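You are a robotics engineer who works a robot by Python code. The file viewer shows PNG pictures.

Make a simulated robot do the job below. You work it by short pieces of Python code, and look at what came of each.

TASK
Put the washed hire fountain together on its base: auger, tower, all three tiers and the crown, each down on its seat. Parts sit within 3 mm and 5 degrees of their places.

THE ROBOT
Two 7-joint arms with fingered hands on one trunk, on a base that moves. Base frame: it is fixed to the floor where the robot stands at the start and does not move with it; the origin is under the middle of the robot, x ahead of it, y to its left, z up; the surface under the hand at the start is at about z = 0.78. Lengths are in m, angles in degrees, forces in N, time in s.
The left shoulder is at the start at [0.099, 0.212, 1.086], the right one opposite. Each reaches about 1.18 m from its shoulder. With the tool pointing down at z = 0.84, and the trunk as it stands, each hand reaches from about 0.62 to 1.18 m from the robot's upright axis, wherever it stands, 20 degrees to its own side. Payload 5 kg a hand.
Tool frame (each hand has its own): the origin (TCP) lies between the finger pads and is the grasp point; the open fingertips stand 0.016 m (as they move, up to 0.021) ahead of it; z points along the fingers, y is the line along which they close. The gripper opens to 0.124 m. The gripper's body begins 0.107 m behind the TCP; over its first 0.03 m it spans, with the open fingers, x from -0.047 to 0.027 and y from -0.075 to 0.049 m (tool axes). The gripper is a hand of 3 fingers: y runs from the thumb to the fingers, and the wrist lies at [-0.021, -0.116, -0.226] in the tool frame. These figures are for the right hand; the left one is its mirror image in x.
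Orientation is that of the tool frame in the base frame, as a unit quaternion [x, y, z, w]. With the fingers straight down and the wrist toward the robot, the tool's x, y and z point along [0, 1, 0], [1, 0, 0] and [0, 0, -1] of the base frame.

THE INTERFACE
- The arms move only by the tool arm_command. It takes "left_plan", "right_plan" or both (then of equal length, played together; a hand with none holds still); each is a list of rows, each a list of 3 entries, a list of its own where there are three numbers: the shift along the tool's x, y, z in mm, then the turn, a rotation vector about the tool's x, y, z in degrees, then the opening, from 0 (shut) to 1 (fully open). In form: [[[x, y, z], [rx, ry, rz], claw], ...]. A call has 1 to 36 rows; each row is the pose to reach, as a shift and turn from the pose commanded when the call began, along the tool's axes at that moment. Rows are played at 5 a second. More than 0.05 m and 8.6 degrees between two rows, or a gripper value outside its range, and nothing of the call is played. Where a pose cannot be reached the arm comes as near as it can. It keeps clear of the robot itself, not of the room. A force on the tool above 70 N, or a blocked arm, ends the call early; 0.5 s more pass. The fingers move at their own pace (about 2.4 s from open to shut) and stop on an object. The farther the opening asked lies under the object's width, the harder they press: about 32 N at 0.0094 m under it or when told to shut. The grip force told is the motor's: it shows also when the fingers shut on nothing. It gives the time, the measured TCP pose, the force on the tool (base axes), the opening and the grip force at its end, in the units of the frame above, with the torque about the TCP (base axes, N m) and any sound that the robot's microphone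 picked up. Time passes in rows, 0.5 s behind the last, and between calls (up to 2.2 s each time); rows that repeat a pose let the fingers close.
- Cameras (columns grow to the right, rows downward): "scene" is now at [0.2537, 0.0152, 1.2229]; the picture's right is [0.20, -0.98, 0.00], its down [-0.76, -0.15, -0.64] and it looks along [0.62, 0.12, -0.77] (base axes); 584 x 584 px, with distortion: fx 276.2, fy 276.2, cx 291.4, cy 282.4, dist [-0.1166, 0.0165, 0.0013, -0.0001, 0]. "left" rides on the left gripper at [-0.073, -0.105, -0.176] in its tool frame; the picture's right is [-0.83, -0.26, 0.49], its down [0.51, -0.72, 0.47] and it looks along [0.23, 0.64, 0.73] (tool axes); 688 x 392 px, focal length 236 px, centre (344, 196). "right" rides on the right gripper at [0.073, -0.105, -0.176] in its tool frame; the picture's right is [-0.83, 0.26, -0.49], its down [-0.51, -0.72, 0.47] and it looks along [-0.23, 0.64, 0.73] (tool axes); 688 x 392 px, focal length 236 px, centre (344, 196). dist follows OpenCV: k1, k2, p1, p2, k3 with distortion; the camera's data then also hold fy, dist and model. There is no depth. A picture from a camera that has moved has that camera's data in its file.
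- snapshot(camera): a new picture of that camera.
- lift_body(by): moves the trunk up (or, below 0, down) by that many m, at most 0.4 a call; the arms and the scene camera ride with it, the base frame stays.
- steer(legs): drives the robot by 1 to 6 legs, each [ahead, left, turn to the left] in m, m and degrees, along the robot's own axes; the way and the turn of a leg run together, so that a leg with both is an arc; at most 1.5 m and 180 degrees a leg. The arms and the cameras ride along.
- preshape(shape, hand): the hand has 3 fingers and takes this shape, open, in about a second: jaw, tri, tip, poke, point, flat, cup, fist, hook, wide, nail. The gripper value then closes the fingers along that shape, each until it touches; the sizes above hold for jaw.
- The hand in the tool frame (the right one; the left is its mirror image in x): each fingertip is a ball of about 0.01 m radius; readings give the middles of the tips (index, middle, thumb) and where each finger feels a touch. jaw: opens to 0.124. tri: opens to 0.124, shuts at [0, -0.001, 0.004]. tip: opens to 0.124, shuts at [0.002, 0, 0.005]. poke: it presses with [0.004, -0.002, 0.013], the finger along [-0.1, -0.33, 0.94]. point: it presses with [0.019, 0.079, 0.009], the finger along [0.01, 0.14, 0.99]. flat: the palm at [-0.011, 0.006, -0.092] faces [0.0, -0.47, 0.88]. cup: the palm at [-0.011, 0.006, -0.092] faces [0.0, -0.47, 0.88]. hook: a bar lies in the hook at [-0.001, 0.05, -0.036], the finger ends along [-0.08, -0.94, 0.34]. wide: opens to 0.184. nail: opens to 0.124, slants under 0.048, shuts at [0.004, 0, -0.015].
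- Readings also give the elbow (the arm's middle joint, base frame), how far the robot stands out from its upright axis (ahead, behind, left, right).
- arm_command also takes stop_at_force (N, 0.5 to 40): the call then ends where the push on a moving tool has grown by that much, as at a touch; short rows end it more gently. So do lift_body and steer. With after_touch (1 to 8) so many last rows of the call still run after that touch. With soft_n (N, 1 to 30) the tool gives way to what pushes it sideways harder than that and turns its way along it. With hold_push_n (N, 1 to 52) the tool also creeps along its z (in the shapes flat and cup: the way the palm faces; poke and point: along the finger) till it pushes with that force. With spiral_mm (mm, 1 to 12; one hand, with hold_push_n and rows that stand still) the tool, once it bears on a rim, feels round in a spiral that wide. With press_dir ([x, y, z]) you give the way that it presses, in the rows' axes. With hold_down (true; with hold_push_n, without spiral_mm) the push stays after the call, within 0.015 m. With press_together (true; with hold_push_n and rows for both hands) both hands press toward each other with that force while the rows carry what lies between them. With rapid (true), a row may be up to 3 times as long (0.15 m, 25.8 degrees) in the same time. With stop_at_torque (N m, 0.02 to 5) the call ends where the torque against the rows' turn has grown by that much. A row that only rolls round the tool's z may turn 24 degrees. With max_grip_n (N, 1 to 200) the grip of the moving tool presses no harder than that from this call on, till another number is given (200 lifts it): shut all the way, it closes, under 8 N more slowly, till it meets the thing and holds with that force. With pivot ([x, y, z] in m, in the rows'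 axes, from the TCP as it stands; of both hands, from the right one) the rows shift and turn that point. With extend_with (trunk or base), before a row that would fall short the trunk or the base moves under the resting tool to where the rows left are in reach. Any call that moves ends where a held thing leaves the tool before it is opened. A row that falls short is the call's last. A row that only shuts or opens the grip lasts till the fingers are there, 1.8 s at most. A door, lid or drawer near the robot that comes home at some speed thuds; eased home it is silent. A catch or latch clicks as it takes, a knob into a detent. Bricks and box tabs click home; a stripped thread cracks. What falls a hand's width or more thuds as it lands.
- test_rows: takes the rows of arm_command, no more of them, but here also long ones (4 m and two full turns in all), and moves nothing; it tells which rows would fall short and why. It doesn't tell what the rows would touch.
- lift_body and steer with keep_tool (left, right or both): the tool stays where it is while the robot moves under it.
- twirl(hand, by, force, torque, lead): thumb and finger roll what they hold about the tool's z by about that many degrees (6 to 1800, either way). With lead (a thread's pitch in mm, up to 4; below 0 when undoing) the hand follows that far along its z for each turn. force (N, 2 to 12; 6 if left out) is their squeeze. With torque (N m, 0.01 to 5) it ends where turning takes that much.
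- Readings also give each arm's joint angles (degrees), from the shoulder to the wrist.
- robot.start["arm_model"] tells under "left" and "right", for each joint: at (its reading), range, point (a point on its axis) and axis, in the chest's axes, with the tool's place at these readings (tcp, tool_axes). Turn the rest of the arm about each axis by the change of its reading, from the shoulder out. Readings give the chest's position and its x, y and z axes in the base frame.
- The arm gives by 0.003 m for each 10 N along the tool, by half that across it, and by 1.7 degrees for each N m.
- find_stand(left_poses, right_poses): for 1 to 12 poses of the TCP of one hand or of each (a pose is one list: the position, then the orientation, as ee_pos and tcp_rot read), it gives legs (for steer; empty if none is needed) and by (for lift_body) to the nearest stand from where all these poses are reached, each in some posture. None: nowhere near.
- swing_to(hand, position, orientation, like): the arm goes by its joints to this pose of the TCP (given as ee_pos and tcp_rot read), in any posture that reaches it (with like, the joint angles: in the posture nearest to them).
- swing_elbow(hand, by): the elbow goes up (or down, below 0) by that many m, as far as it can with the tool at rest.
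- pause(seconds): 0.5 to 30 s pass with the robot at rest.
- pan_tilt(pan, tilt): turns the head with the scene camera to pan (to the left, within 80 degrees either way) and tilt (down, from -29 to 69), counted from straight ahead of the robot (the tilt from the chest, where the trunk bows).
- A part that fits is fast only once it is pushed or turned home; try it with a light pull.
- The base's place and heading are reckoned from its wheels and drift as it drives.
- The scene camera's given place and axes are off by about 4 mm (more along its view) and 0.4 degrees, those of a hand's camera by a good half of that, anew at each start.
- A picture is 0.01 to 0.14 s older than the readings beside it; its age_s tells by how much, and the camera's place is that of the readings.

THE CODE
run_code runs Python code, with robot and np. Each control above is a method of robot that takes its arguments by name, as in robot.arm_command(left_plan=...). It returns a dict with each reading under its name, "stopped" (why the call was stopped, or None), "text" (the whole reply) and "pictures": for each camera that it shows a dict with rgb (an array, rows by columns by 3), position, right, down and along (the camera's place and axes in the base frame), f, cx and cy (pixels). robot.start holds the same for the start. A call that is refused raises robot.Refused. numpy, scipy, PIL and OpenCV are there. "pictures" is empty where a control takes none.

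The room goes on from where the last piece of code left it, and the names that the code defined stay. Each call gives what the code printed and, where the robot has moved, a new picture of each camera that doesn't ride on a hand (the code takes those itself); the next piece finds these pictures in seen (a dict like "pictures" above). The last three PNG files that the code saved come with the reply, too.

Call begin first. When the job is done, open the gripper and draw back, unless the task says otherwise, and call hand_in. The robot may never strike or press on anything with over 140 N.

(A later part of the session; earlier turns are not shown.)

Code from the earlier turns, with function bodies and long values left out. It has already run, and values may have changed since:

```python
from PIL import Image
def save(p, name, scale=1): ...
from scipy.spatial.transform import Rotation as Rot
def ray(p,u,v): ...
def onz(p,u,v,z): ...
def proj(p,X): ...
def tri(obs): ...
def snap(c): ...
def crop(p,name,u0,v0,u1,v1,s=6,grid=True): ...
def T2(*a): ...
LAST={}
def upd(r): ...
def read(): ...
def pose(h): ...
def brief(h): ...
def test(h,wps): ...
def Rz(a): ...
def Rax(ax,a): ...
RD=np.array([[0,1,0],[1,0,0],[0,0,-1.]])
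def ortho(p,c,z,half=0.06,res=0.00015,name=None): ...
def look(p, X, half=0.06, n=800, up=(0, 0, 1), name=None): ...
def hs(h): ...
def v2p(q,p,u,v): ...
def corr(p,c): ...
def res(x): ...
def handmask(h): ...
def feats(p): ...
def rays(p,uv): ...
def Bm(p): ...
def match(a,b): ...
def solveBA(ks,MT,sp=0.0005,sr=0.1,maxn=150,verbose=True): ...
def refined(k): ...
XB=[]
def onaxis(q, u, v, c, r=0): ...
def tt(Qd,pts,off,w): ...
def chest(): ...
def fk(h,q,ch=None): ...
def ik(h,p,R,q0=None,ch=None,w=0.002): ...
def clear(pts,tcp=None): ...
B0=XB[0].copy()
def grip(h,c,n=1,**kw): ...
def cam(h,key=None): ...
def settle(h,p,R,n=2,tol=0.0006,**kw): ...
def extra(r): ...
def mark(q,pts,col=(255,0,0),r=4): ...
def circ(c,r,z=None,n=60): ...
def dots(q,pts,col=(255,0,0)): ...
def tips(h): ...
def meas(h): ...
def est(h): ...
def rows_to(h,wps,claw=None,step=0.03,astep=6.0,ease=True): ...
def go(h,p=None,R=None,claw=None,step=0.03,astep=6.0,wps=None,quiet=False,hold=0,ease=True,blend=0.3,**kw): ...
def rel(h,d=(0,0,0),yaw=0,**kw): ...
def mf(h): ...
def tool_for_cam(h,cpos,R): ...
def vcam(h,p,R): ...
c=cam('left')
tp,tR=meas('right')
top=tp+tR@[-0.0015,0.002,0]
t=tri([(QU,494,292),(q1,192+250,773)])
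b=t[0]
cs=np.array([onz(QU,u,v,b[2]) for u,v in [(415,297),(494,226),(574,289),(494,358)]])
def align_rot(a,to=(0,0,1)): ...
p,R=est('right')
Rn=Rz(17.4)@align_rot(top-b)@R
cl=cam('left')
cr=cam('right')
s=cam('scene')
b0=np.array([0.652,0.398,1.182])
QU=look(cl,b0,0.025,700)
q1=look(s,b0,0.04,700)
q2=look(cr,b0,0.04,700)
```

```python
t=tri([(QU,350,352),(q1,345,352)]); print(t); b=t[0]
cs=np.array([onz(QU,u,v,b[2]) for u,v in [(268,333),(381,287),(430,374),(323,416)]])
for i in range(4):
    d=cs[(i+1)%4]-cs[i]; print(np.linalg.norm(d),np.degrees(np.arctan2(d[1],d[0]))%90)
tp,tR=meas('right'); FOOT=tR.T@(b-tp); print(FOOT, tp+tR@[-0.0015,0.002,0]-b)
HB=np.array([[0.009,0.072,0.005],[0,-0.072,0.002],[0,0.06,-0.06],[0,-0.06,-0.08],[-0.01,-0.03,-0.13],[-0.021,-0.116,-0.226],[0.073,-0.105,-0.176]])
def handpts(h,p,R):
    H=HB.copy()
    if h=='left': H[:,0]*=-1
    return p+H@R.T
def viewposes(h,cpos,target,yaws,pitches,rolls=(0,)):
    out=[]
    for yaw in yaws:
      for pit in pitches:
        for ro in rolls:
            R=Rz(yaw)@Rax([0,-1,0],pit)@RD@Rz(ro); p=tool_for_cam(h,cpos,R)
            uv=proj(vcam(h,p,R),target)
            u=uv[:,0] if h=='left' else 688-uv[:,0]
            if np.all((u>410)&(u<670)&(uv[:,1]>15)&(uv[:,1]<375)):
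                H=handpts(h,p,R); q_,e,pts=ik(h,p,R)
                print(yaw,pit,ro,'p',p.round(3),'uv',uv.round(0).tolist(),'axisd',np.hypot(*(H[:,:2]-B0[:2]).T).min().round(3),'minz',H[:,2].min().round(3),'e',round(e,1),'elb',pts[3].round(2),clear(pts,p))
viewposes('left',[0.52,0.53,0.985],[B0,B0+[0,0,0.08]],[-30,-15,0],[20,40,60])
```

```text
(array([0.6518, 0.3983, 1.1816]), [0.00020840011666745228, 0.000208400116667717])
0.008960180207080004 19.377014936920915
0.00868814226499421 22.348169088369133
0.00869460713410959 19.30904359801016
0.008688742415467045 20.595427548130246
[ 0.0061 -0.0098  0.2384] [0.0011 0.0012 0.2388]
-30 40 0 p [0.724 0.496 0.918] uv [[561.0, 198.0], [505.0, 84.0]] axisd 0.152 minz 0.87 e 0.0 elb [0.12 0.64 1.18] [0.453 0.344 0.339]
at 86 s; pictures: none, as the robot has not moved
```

```python
RL1=Rz(-27)@Rax([0,-1,0],42)@RD; PL1=tool_for_cam('left',[0.52,0.54,0.99],RL1); print(PL1,proj(vcam('left',PL1,RL1),B0))
t=test('left',[([0.73,0.56,1.08],Rz(-10)@Rax([0,-1,0],65)@RD),(PL1,RL1)]); print(t); assert t.startswith('every')
go('left',wps=[([0.73,0.56,1.08],Rz(-10)@Rax([0,-1,0],65)@RD),(PL1,RL1)],hold=1)
LV=cam('left','L1empty')
p,R=est('right'); Rn=Rz(-0.7)@align_rot([0.0011,0.0012,0.2388])@R
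pt=np.array([B0[0],B0[1],1.0])-Rn@FOOT
go('right',pt,Rn,step=0.02,hold=1)
q_=fk('right',LAST['right_joint angles'])[2]; print(clear(q_))
pt=np.array([B0[0],B0[1],0.905])-Rn@FOOT
go('right',pt,Rn,step=0.015,hold=3)
q_=fk('right',LAST['right_joint angles'])[2]; print(clear(q_))
cl=cam('left'); cr=cam('right'); s=cam('scene')
b0=np.array([B0[0],B0[1],0.897])
qa=look(cl,b0,0.03,640); qb=look(s,b0,0.04,640); qc=look(cr,b0,0.04,640)
Image.fromarray(np.hstack([qa['rgb'],qb['rgb'],qc['rgb']])).save('a.png'); save(cl,'b.png',2)
```

```text
[0.7271 0.516  0.9296] [[602.1511 199.6989]]
every row is in reach
left fingertips at the last pose, as now bent (base frame): [[0.773, 0.482, 0.974], [0.785, 0.504, 0.974], [0.681, 0.539, 0.88]]
left t 90.2 pos [0.7259 0.5161 0.9297] z [ 0.598 -0.299 -0.744] y [ 0.663 -0.336  0.669] F [-0.5, -0.2, -0.1] T [-0.03, 0.0, 0.03] w 0.1237 gf 0.0 
   q [32.6, 69.0, -42.4, 81.3, 6.6, 22.4, 59.6] elb [0.1171, 0.6478, 1.1895] stop None
   >> right_touch: [[0.0044, 0.0034, 0.0049], [-0.0071, 0.0073, 0.0048], [0.0001, -0.0021, 0.0031]]
right t 93.1 pos [0.6166 0.3831 1.2403] z [ 0.047  0.027 -0.999] y [0.412 0.91  0.044] F [0.4, 0.3, -0.3] T [-0.02, 0.0, 0.01] w 0.0 gf 11.7 
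   q [115.6, -0.6, -95.4, 82.7, 89.3, -49.5, 22.3] elb [0.4866, -0.1702, 1.4782] stop None
   >> right_touch: [[0.0047, 0.0029, 0.0055], [-0.0072, 0.0077, 0.005], [-0.0002, -0.002, 0.0033]]
[0.441 0.412]
right t 95.6 pos [0.6154 0.3814 1.1416] z [ 0.051  0.038 -0.998] y [0.413 0.909 0.056] F [0.0, -0.3, -0.1] T [-0.01, 0.01, -0.03] w 0.0 gf 12.2 
   q [110.1, -0.8, -100.8, 84.6, 81.1, -43.3, 27.1] elb [0.4946, -0.1717, 1.432] stop None
   >> right_touch: [[0.0048, 0.0026, 0.0049], [-0.007, 0.0066, 0.0048], [0.0004, -0.0015, 0.0025]]
[0.394 0.326]
at 96 s; pictures: scene, a.png, b.png
```

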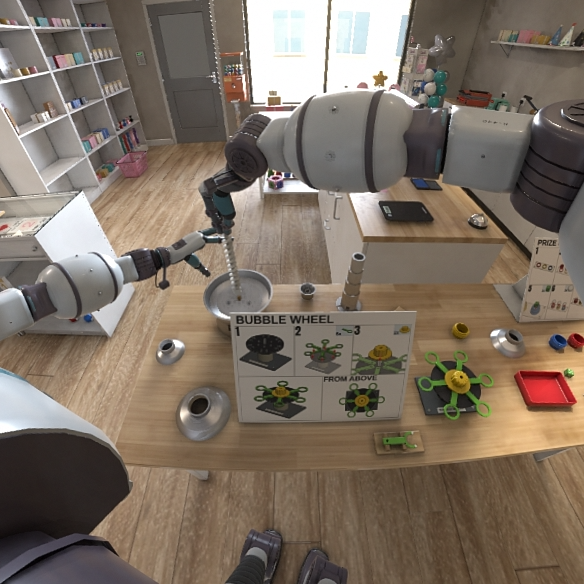

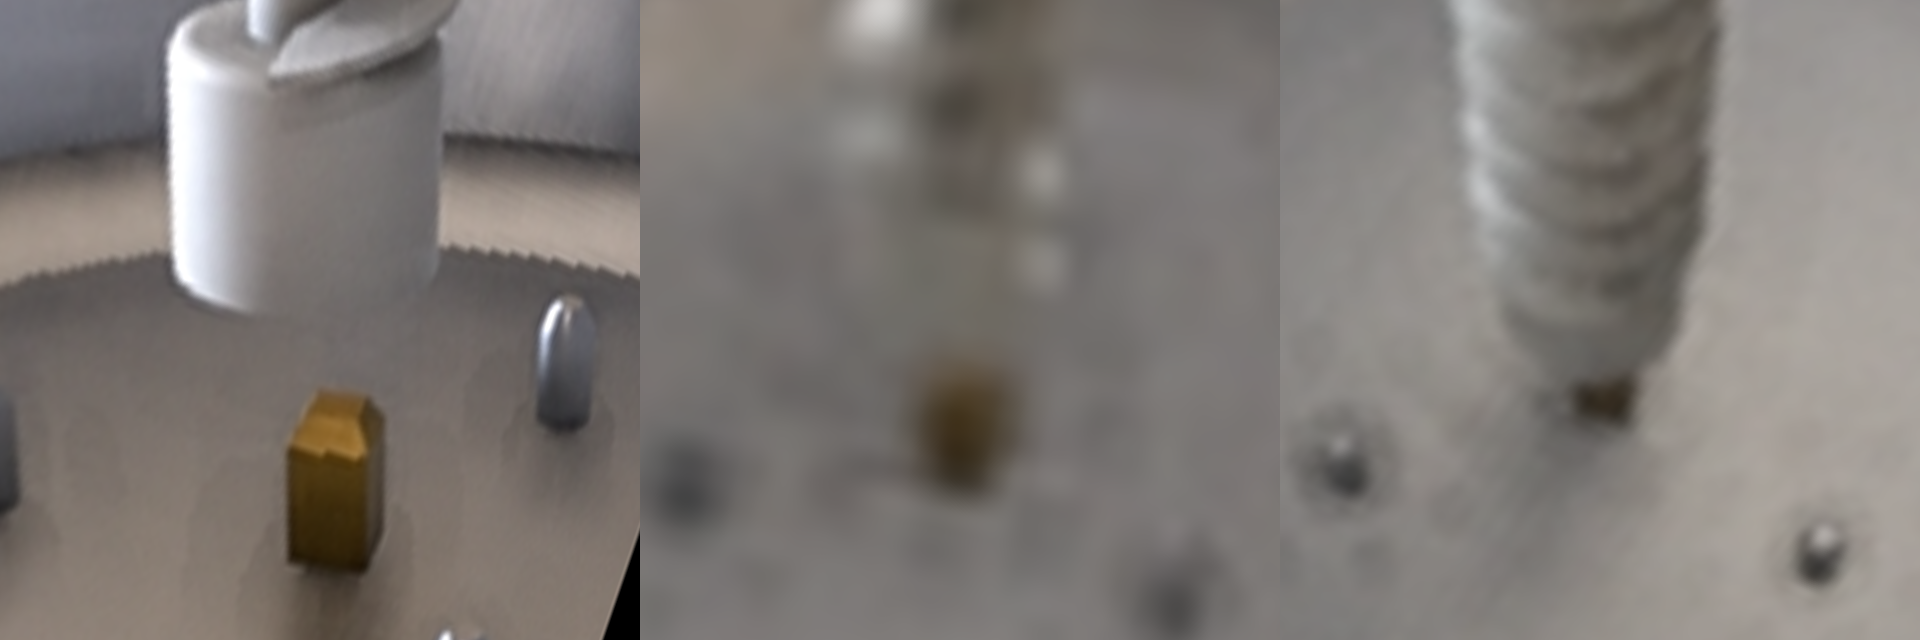

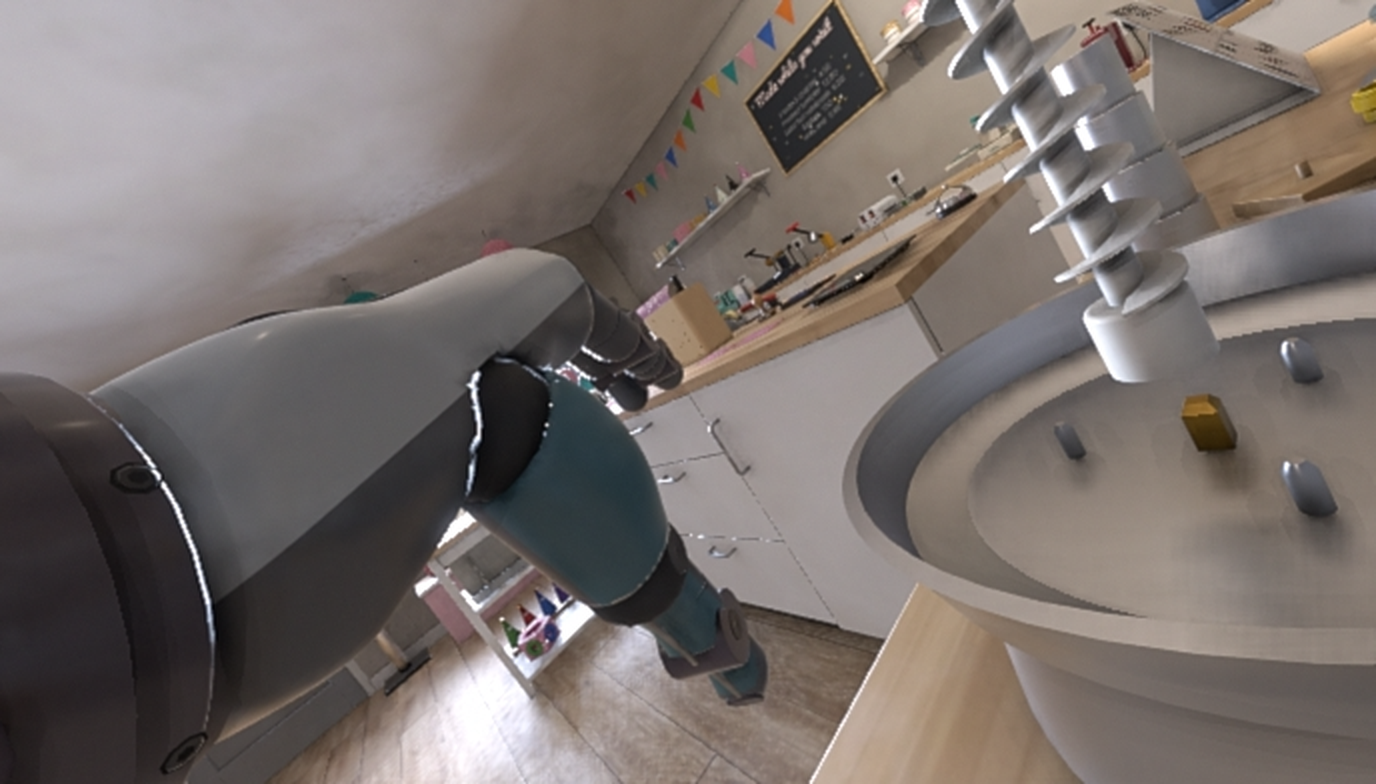

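```python
print(qa['right'],qc['right'])
def latfix(qs,es):
    A=np.array([q['right'][:2] for q in qs]); return np.r_[np.linalg.lstsq(A,np.array(es),rcond=None)[0],0]
d=latfix([qa,qc],[0.0031,0.0018]); print(d)
rel('right',d+[0,0,-0.006],step=0.003,hold=3)
def views(b0,ha=0.03,hc=0.04):
    global cl,cr,qa,qc
    cl=cam('left'); cr=cam('right')
    qa=look(cl,b0,ha,800); qc=look(cr,b0,hc,800)
    im=np.hstack([qa['rgb'],qc['rgb']]).astype(float)
    for s_ in (slice(0,800),slice(800,1600)):
        lo,hi=np.percentile(im[:,s_],[0.5,99.5]); im[:,s_]=(im[:,s_]-lo)/(hi-lo)*255
    Image.fromarray(np.clip(im,0,255).astype(np.uint8)).save('a.png')
views([B0[0],B0[1],0.892],0.03,0.05)
```

```text
[-0.8372 -0.5469  0.    ] [ 0.5068 -0.8621  0.    ]
[-0.0017 -0.0031  0.    ]
right t 97.4 pos [0.6129 0.3788 1.1376] z [ 0.051  0.038 -0.998] y [0.413 0.909 0.056] F [1.2, -0.2, -0.4] T [0.0, -0.03, 0.02] w 0.0 gf 12.1 
   q [109.8, -0.4, -101.0, 85.4, 80.3, -43.1, 27.8] elb [0.4923, -0.1738, 1.4272] stop None
   >> right_touch: [[0.0047, 0.0028, 0.005], [-0.0072, 0.007, 0.005], [-0.0002, -0.0012, 0.0024]]
at 97 s; pictures: scene, a.png
```

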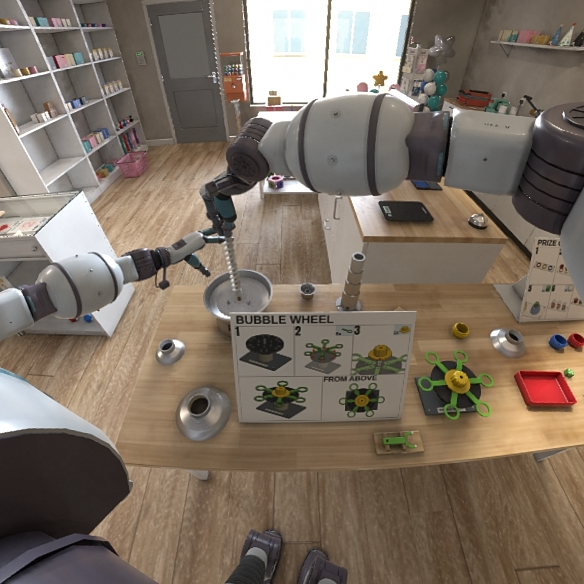

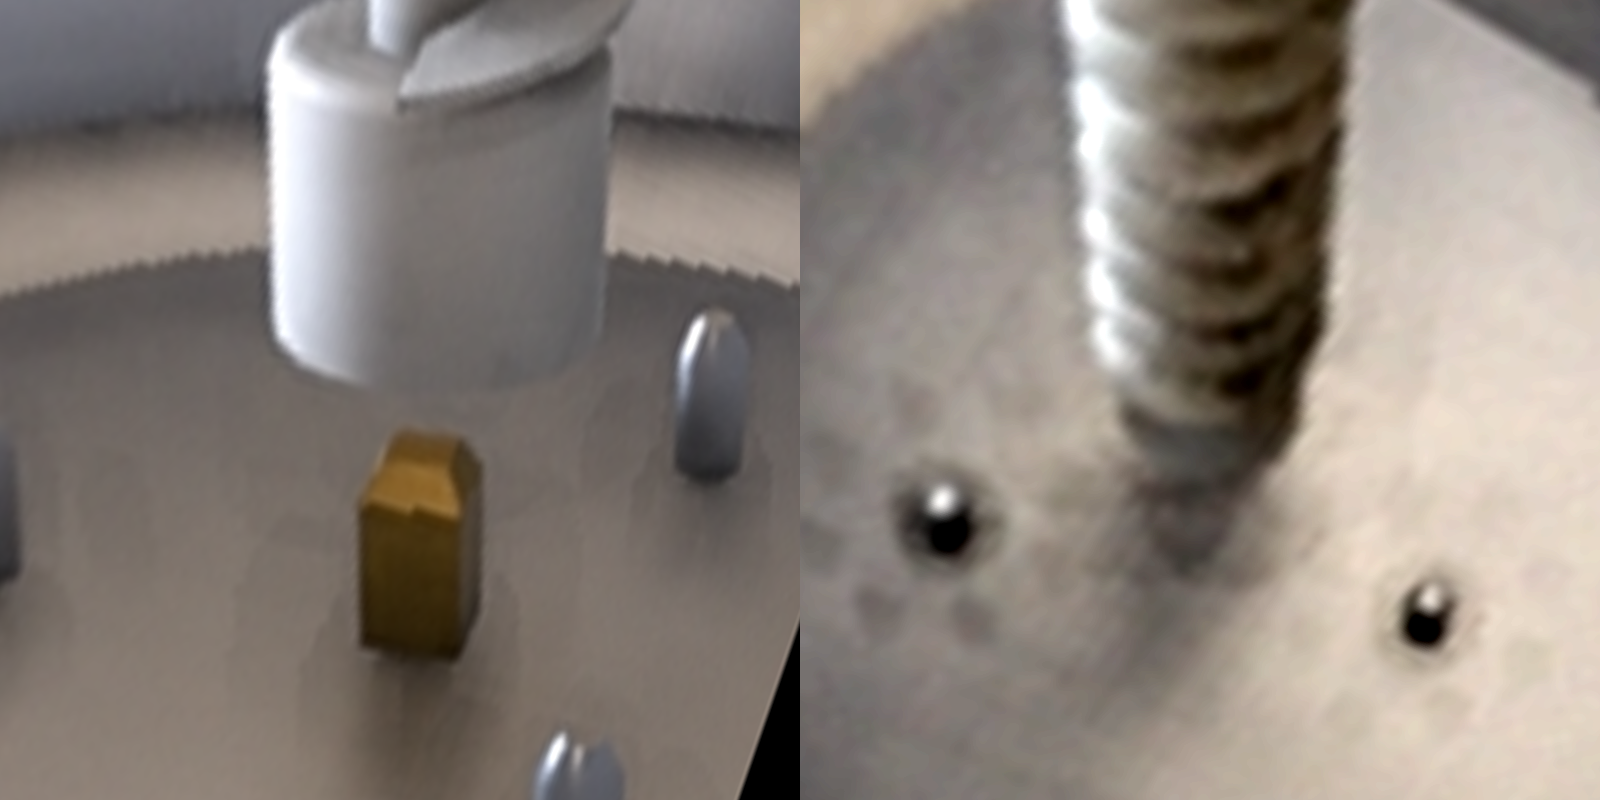

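```python
print(proj(qc,XB)); print(proj(qa,XB))
```

```text
[[400.     411.7328]
 [456.3453 161.7154]
 [615.951  602.9149]
 [127.2272 502.64  ]]
[[400.     452.9493]
 [-38.7677 417.0402]
 [699.8228 324.9203]
 [557.9167 737.13  ]]
at 97 s; pictures: none, as the robot has not moved
```

```python
d=latfix([qa,qc],[-0.0012,0.0008]); print(d)
rel('right',d+[0,0,-0.008],step=0.003,hold=3)
views([B0[0],B0[1],0.888],0.03,0.05); print(proj(qc,XB))
```

```text
[ 0.0015 -0.      0.    ]
right t 99.1 pos [0.6151 0.3789 1.1293] z [ 0.051  0.038 -0.998] y [0.413 0.909 0.056] F [0.8, -0.8, -0.2] T [0.01, 0.01, -0.04] w 0.0 gf 12.1 
   q [109.2, -0.4, -101.3, 85.2, 79.7, -42.8, 27.8] elb [0.4953, -0.1728, 1.4245] stop None
   >> right_touch: [[0.0049, 0.0032, 0.005], [-0.0069, 0.0076, 0.006], [-0.0004, -0.0025, 0.0029]]
[[400.     401.4524]
 [460.1191 150.7656]
 [615.4982 596.6235]
 [123.8122 489.8116]]
at 99 s; pictures: scene, a.png
```

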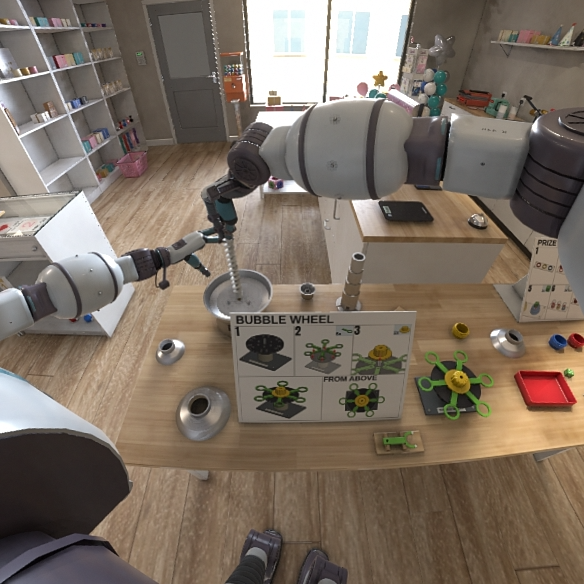

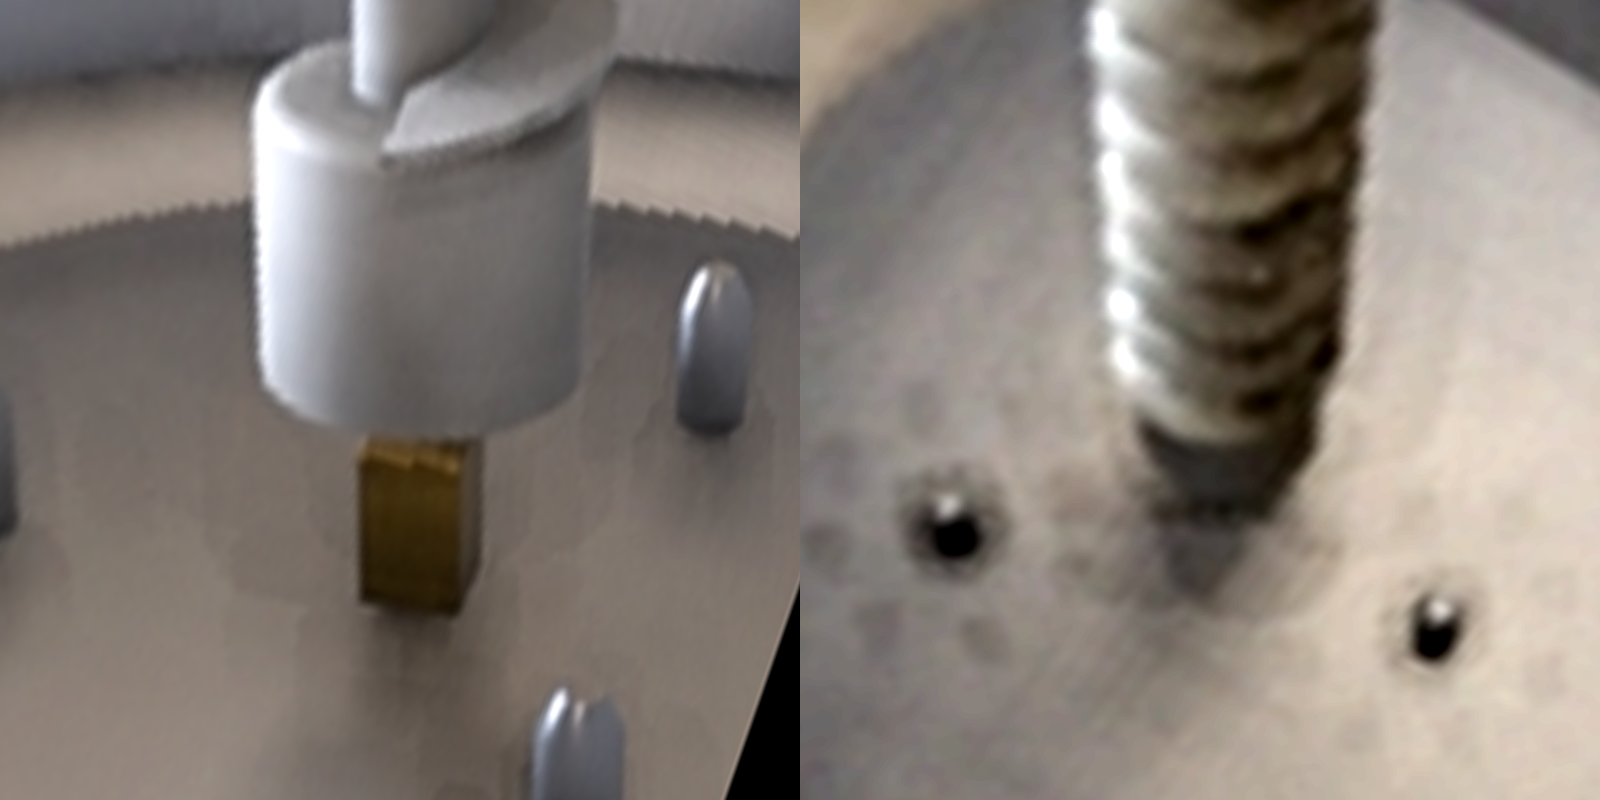

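```python
rel('right',[0,0,-0.008],step=0.0015,ease=False,hold=2,stop_at_force=2.5); print(mf('right'))
views([B0[0],B0[1],0.888],0.03,0.05)
```

```text
right t 100.9 pos [0.614  0.3776 1.122 ] z [ 0.051  0.038 -0.998] y [0.413 0.909 0.056] F [-1.2, -0.5, 0.0] T [-0.01, -0.01, -0.02] w 0.0 gf 11.9 
   q [109.2, -0.5, -102.2, 85.3, 79.3, -41.9, 28.4] elb [0.4948, -0.171, 1.4261] stop None
   >> right_touch: [[0.0056, 0.0026, 0.0049], [-0.0068, 0.007, 0.0053], [0.0, -0.0022, 0.0027]]
[0.16, -0.1, -0.53]
at 101 s; pictures: scene, a.png
```

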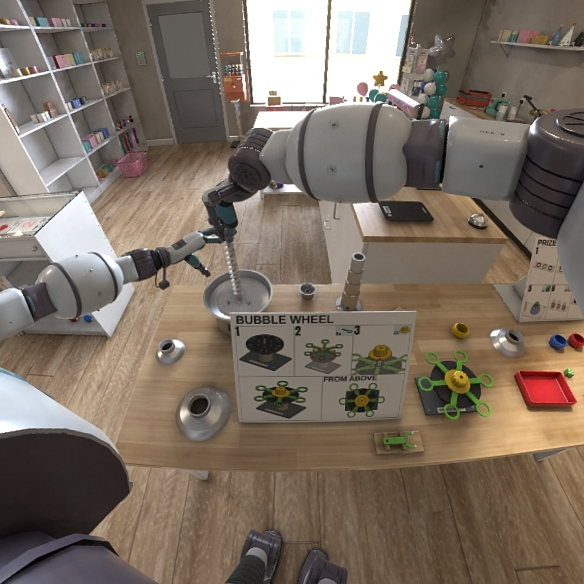

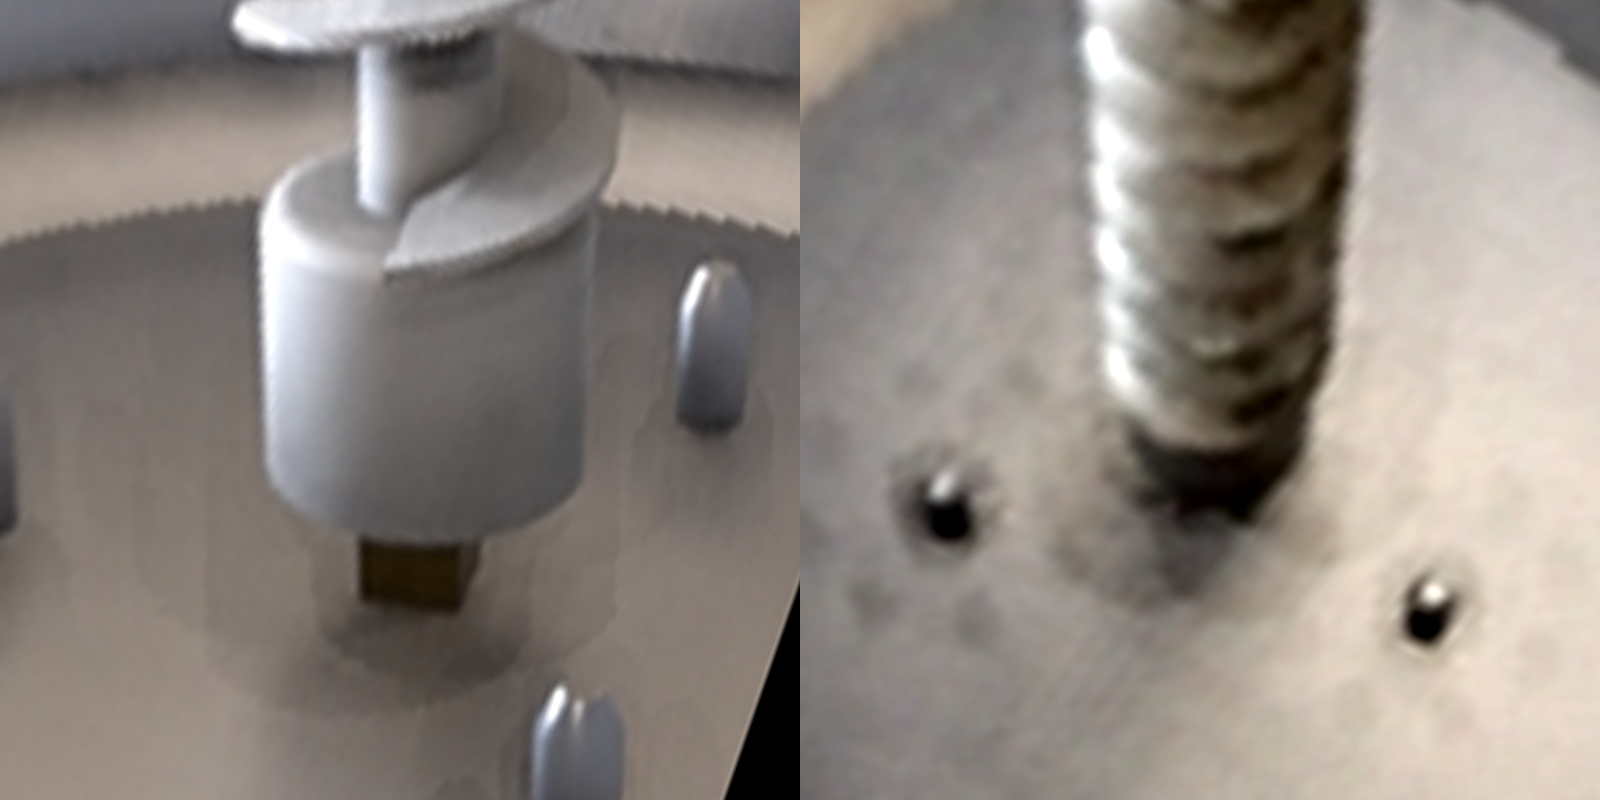

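```python
rel('right',[0,0,-0.014],step=0.001,ease=False,hold=2,stop_at_force=3); print(mf('right'))
read(); print(mf('right'),meas('right')[0])
views([B0[0],B0[1],0.888],0.03,0.05)
```

```text
right t 104.2 pos [0.6158 0.3793 1.1107] z [ 0.051  0.038 -0.998] y [0.413 0.909 0.056] F [-0.1, -0.6, -0.1] T [-0.02, -0.02, -0.01] w 0.0 gf 12.0 
   q [108.3, -0.7, -102.5, 85.0, 78.3, -41.6, 28.6] elb [0.4943, -0.1698, 1.4153] stop stopped in row 14 (right hand): the force on the tool changed by as much as was asked; the commanded pose now lies on the row's line, as far along as the tool got
   >> right_touch: [[0.0049, 0.0026, 0.0055], [-0.0067, 0.0059, 0.0042], [-0.0003, -0.0016, 0.0032]]
   >> stopped in row 14 (right hand): the force on the tool changed by as much as was asked; the commanded pose now lies on the row's line, as far along as the tool got
[0.16, -0.1, -0.53]
[0.01, 0.2, 0.31] [0.6158 0.3793 1.1107]
at 105 s; pictures: scene, a.png
```

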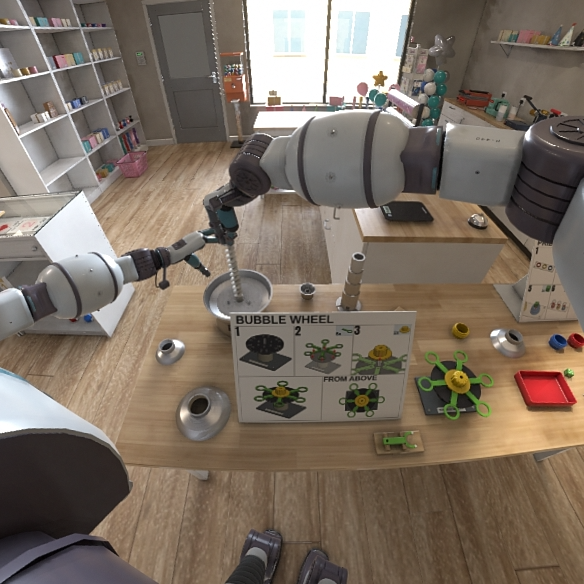

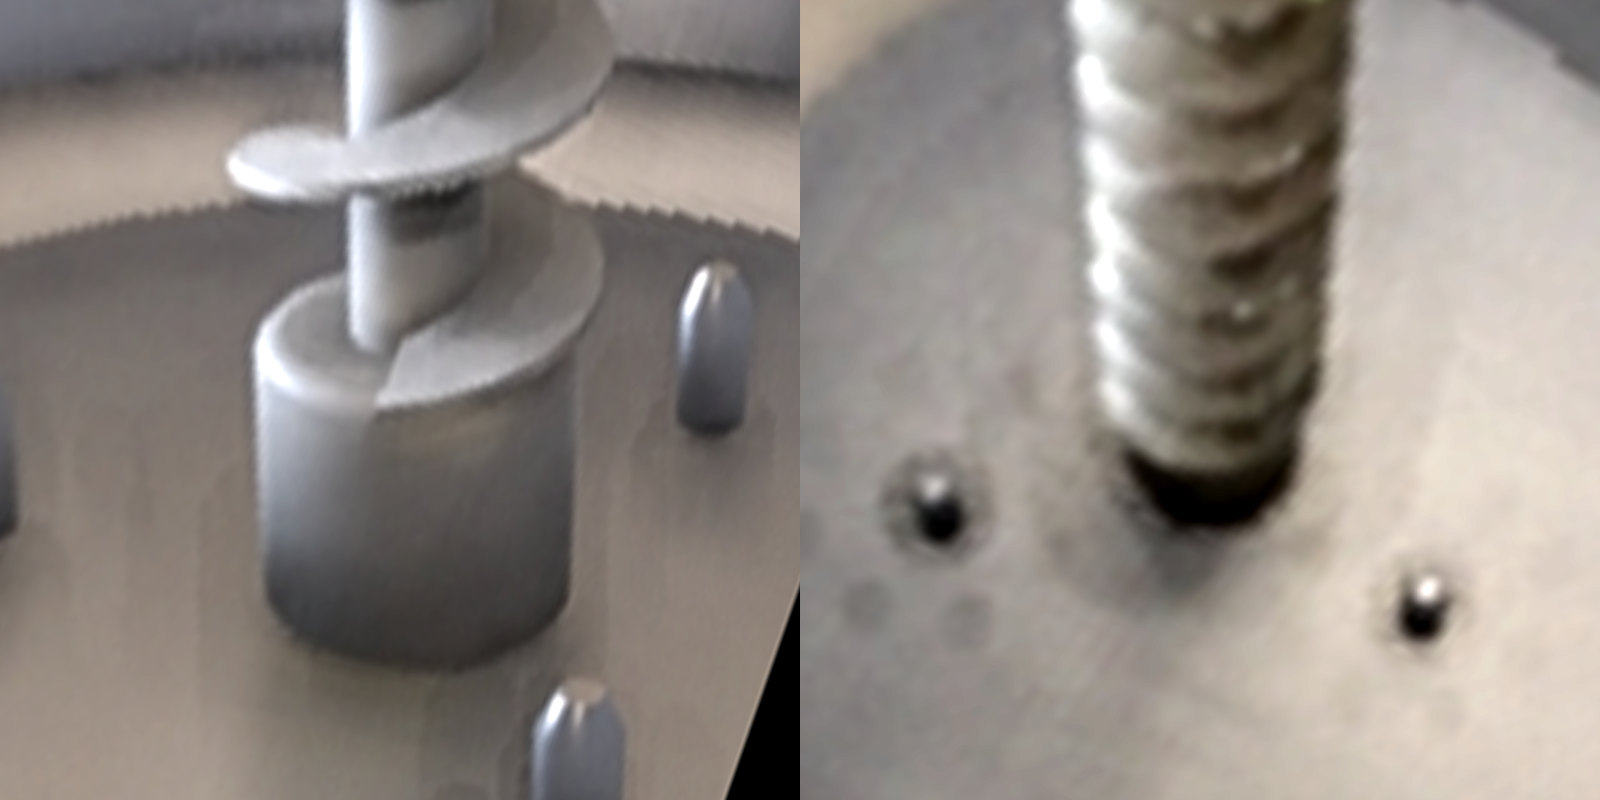

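```python
grip('right',0.2,2); grip('right',0.5,2)
LAST.pop('right_touch',None)
rel('right',[0,0,0.07],step=0.012,hold=2)
views([B0[0],B0[1],0.888],0.03,0.05)
s=cam('scene')
q1=look(s,[B0[0],B0[1],1.0],0.15,900); q2=look(cr,[B0[0],B0[1],1.11],0.04,900)
for q in (q1,q2): dots(q,[[B0[0],B0[1],z] for z in np.arange(0.873,1.13,0.0105)])
Image.fromarray(np.hstack([q1['rgb'][:,250:650],q2['rgb']])).save('b.png')
```

```text
right claw 0.2 w 0.0273 gf 0.1 [[0.0119, 0.0221, 0.0043], [-0.0112, 0.0218, 0.0046], [-0.0003, -0.0233, 0.0025]] F [-0.5, -0.1, -0.1] None
right claw 0.5 w 0.0604 gf 0.0 [[0.0117, 0.0394, 0.0046], [-0.0123, 0.0395, 0.0048], [0.0002, -0.0425, 0.003]] F [-0.2, 0.8, 0.3] None
right t 109.9 pos [0.6145 0.3782 1.1781] z [ 0.051  0.038 -0.998] y [0.413 0.909 0.056] F [-0.1, 0.5, 0.2] T [-0.02, -0.04, -0.02] w 0.0606 gf 0.0 
   q [112.1, 0.1, -98.5, 85.2, 83.5, -45.6, 25.9] elb [0.4923, -0.178, 1.4472] stop None
at 110 s; pictures: scene, a.png, b.png
```

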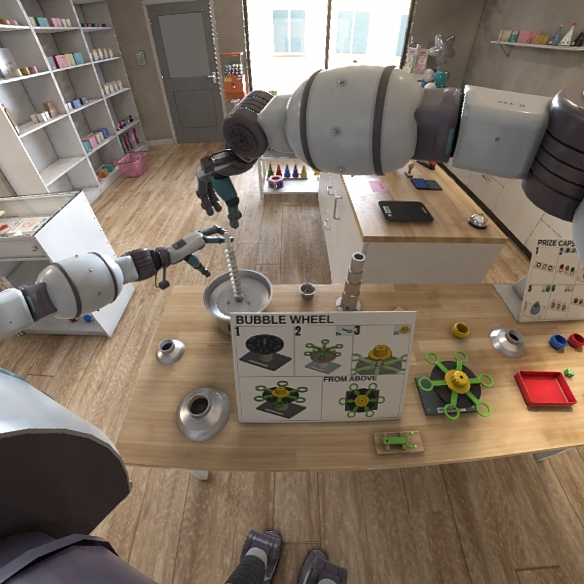

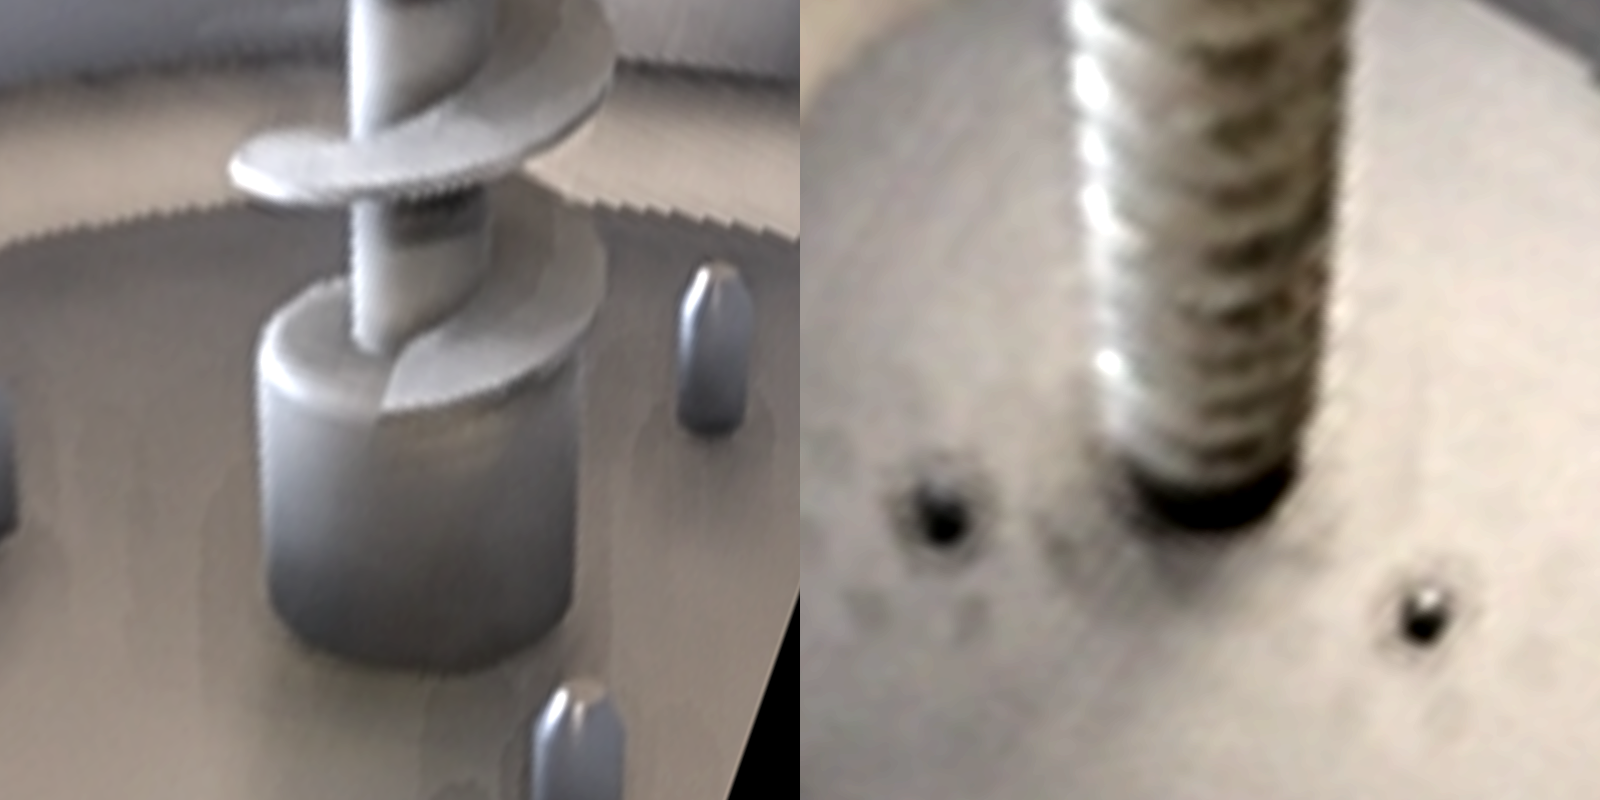

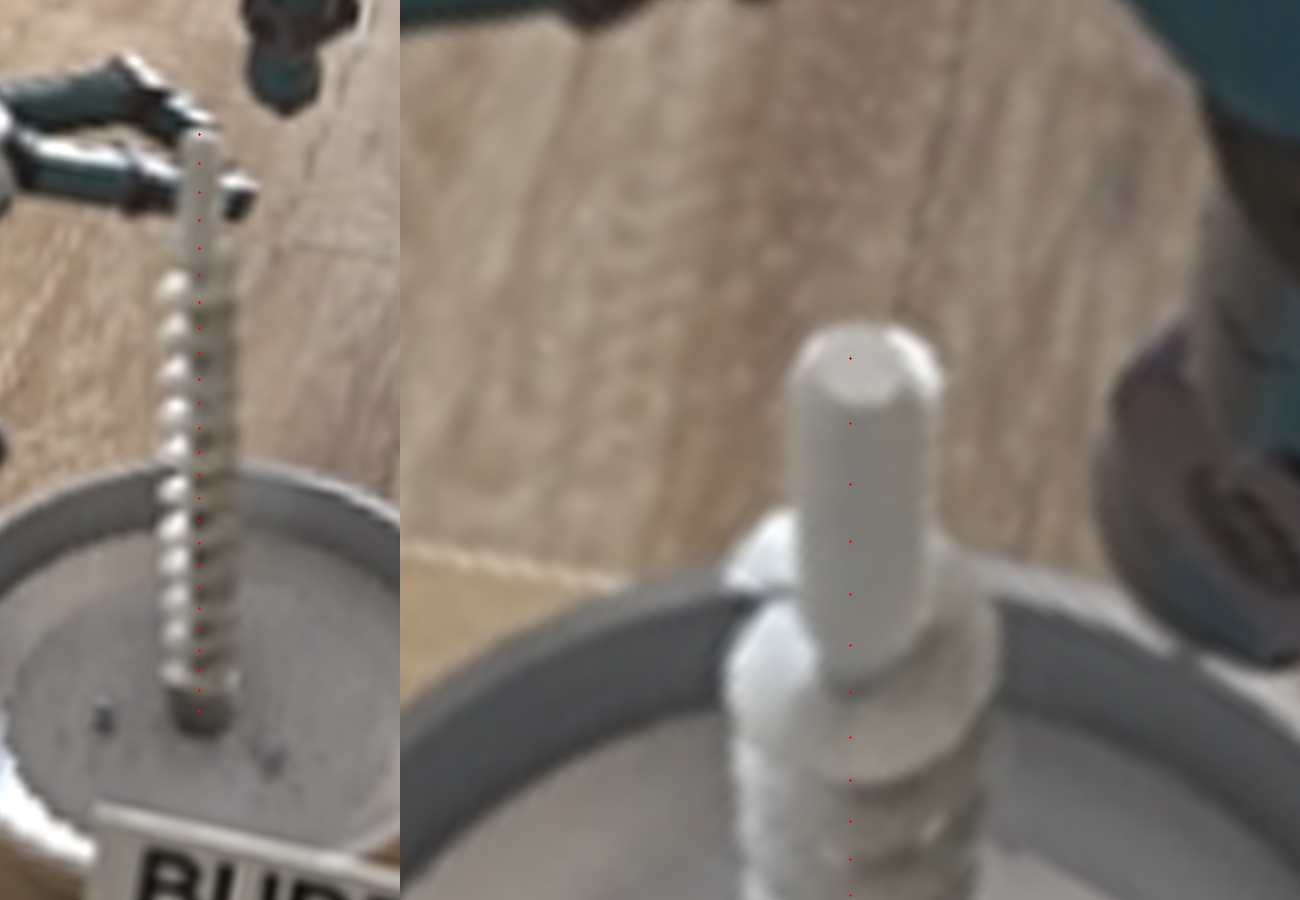

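```python
TOW=np.array([0.7925,0.0589,1.0026])
Rt=Rz(40)@RD
wps=[([0.64,0.34,1.22],Rz(60)@RD),([TOW[0],TOW[1],1.15],Rt),([TOW[0],TOW[1],1.045],Rt)]
print(test('right',wps+[([TOW[0],TOW[1],0.99],Rt)]))
go('right',wps=wps,claw=0.65,hold=2)
print(clear(fk('right',LAST['right_joint angles'])[2]))
c=cam('right'); q=look(c,TOW,0.06,800); dots(q,circ(TOW,0.0187,n=30)); dots(q,circ(TOW,0.0145,n=30)); mark(q,tips('right'),(0,255,0))
im=ortho(c,TOW,0.784,0.06,0.00015)
Image.fromarray(np.hstack([q['rgb'],im])).save('a.png')
```

```text
every row is in reach
right fingertips at the last pose, as now bent (base frame): [[0.816, 0.093, 0.985], [0.831, 0.074, 0.985], [0.761, 0.031, 0.988]]
right t 115.2 pos [0.7935 0.0587 1.0456] z [ 0.004 -0.002 -1.   ] y [0.767 0.642 0.002] F [1.2, -0.6, 0.3] T [0.01, 0.02, 0.0] w 0.0782 gf 0.0 
   q [105.0, 24.6, -107.0, 85.0, 77.1, -41.1, 29.1] elb [0.4656, -0.3801, 1.3826] stop None
[0.446 0.252]
at 115 s; pictures: scene, a.png
```

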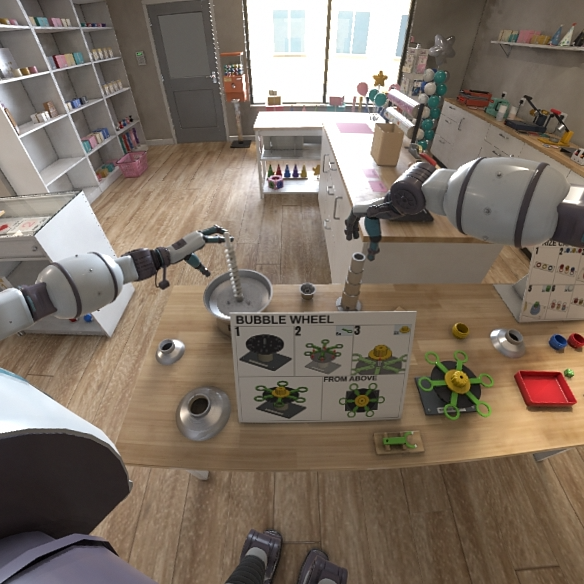

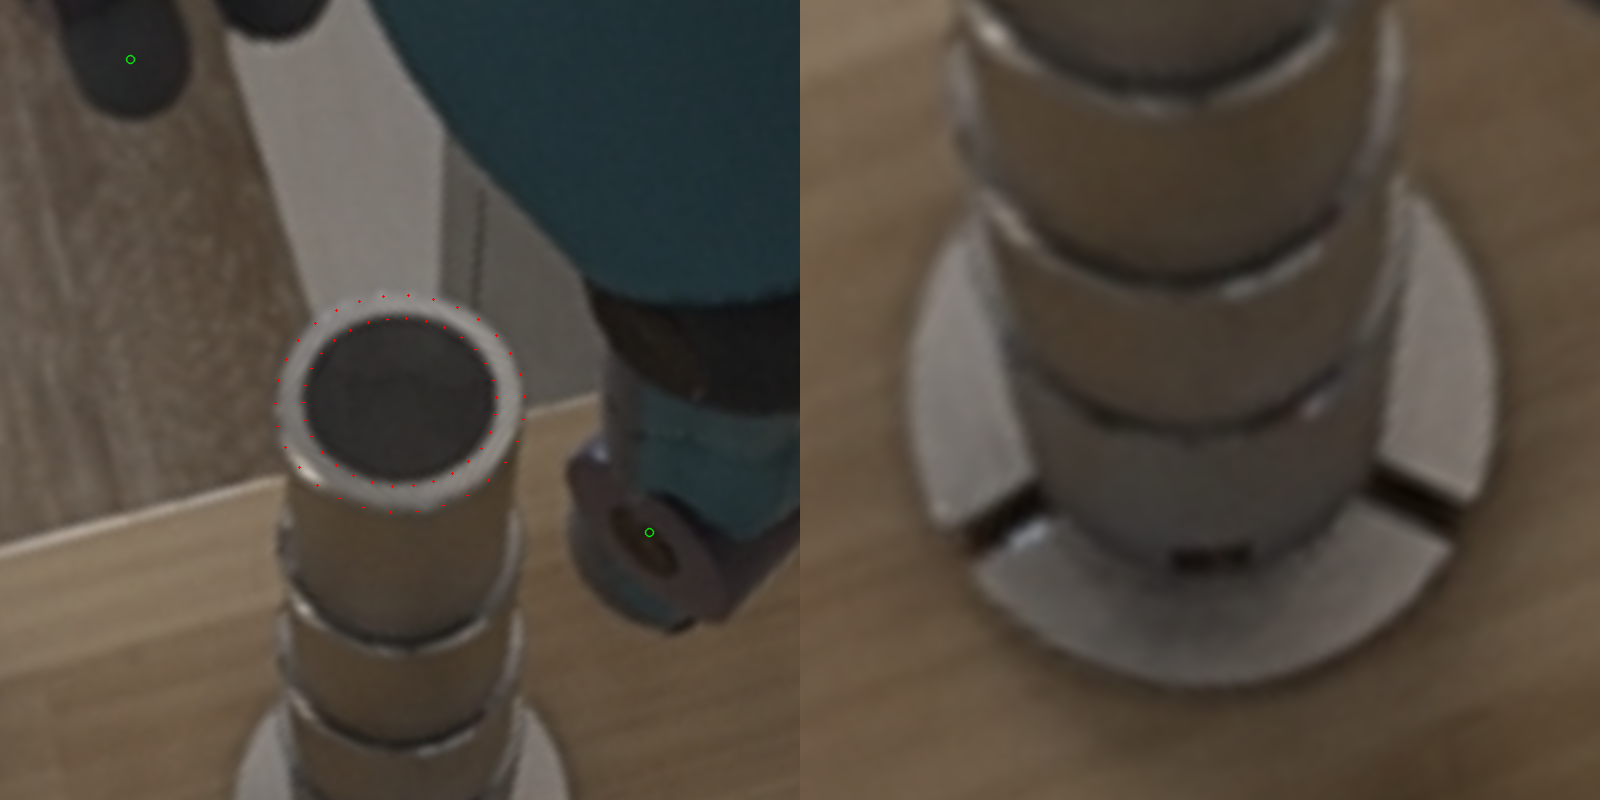

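```python
def upd(r):
    for k in [k for k in LAST if k.endswith('_touch') or k.endswith('mean force')]: LAST.pop(k)
    for k,v in r.items():
        if k!='pictures': LAST[k]=v
    return r
go('right',[TOW[0],TOW[1],0.990],Rt,step=0.01,hold=2,stop_at_force=4)
grip('right',0.4,2)
grip('right',0.0,8,max_grip_n=22)
grip('right',0.0,8)
c=cam('right'); q=look(c,TOW,0.06,800); dots(q,circ(TOW,0.0187,n=30)); dots(q,circ(TOW,0.0145,n=30)); mark(q,tips('right'),(0,255,0))
im=ortho(c,TOW,0.784,0.06,0.00015)
Image.fromarray(np.hstack([q['rgb'],im])).save('a.png'); print(mf('right'),LAST['right_ft_torque'])
```

```text
right t 118.4 pos [0.7922 0.0582 0.9893] z [ 0.003 -0.004 -1.   ] y [ 0.767  0.642 -0.   ] F [-0.3, -0.2, -0.6] T [-0.04, 0.0, 0.01] w 0.0782 gf 0.0 
   q [101.2, 23.9, -108.3, 83.5, 73.1, -38.1, 30.7] elb [0.471, -0.3767, 1.3495] stop None
right claw 0.4 w 0.0494 gf 0.0 [[0.0124, 0.0345, 0.0053], [-0.0121, 0.0342, 0.0052], [0.0003, -0.0365, 0.0043]] F [0.3, -0.2, -0.9] None
   >> right_touch: [[0.0093, 0.0174, 0.0047], [-0.0097, 0.0171, 0.0042], [0.001, -0.0176, 0.004]]
right claw 0.0 w 0.0275 gf 21.8 [[0.0127, 0.0234, 0.0046], [-0.0137, 0.023, 0.0058], [0.0005, -0.0252, 0.0034]] F [-0.2, -0.4, -0.5] None
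   >> right_touch: [[0.0095, 0.0181, 0.006], [-0.0103, 0.0175, 0.0051], [0.0005, -0.0169, 0.0029]]
right claw 0.0 w 0.0273 gf 21.5 [[0.0127, 0.0234, 0.0046], [-0.0117, 0.0227, 0.0047], [0.0013, -0.0248, 0.0045]] F [-0.7, -0.2, -0.2] None
[0.25, 0.08, 0.12] [0.01, -0.04, 0.0]
at 125 s; pictures: scene, a.png
```

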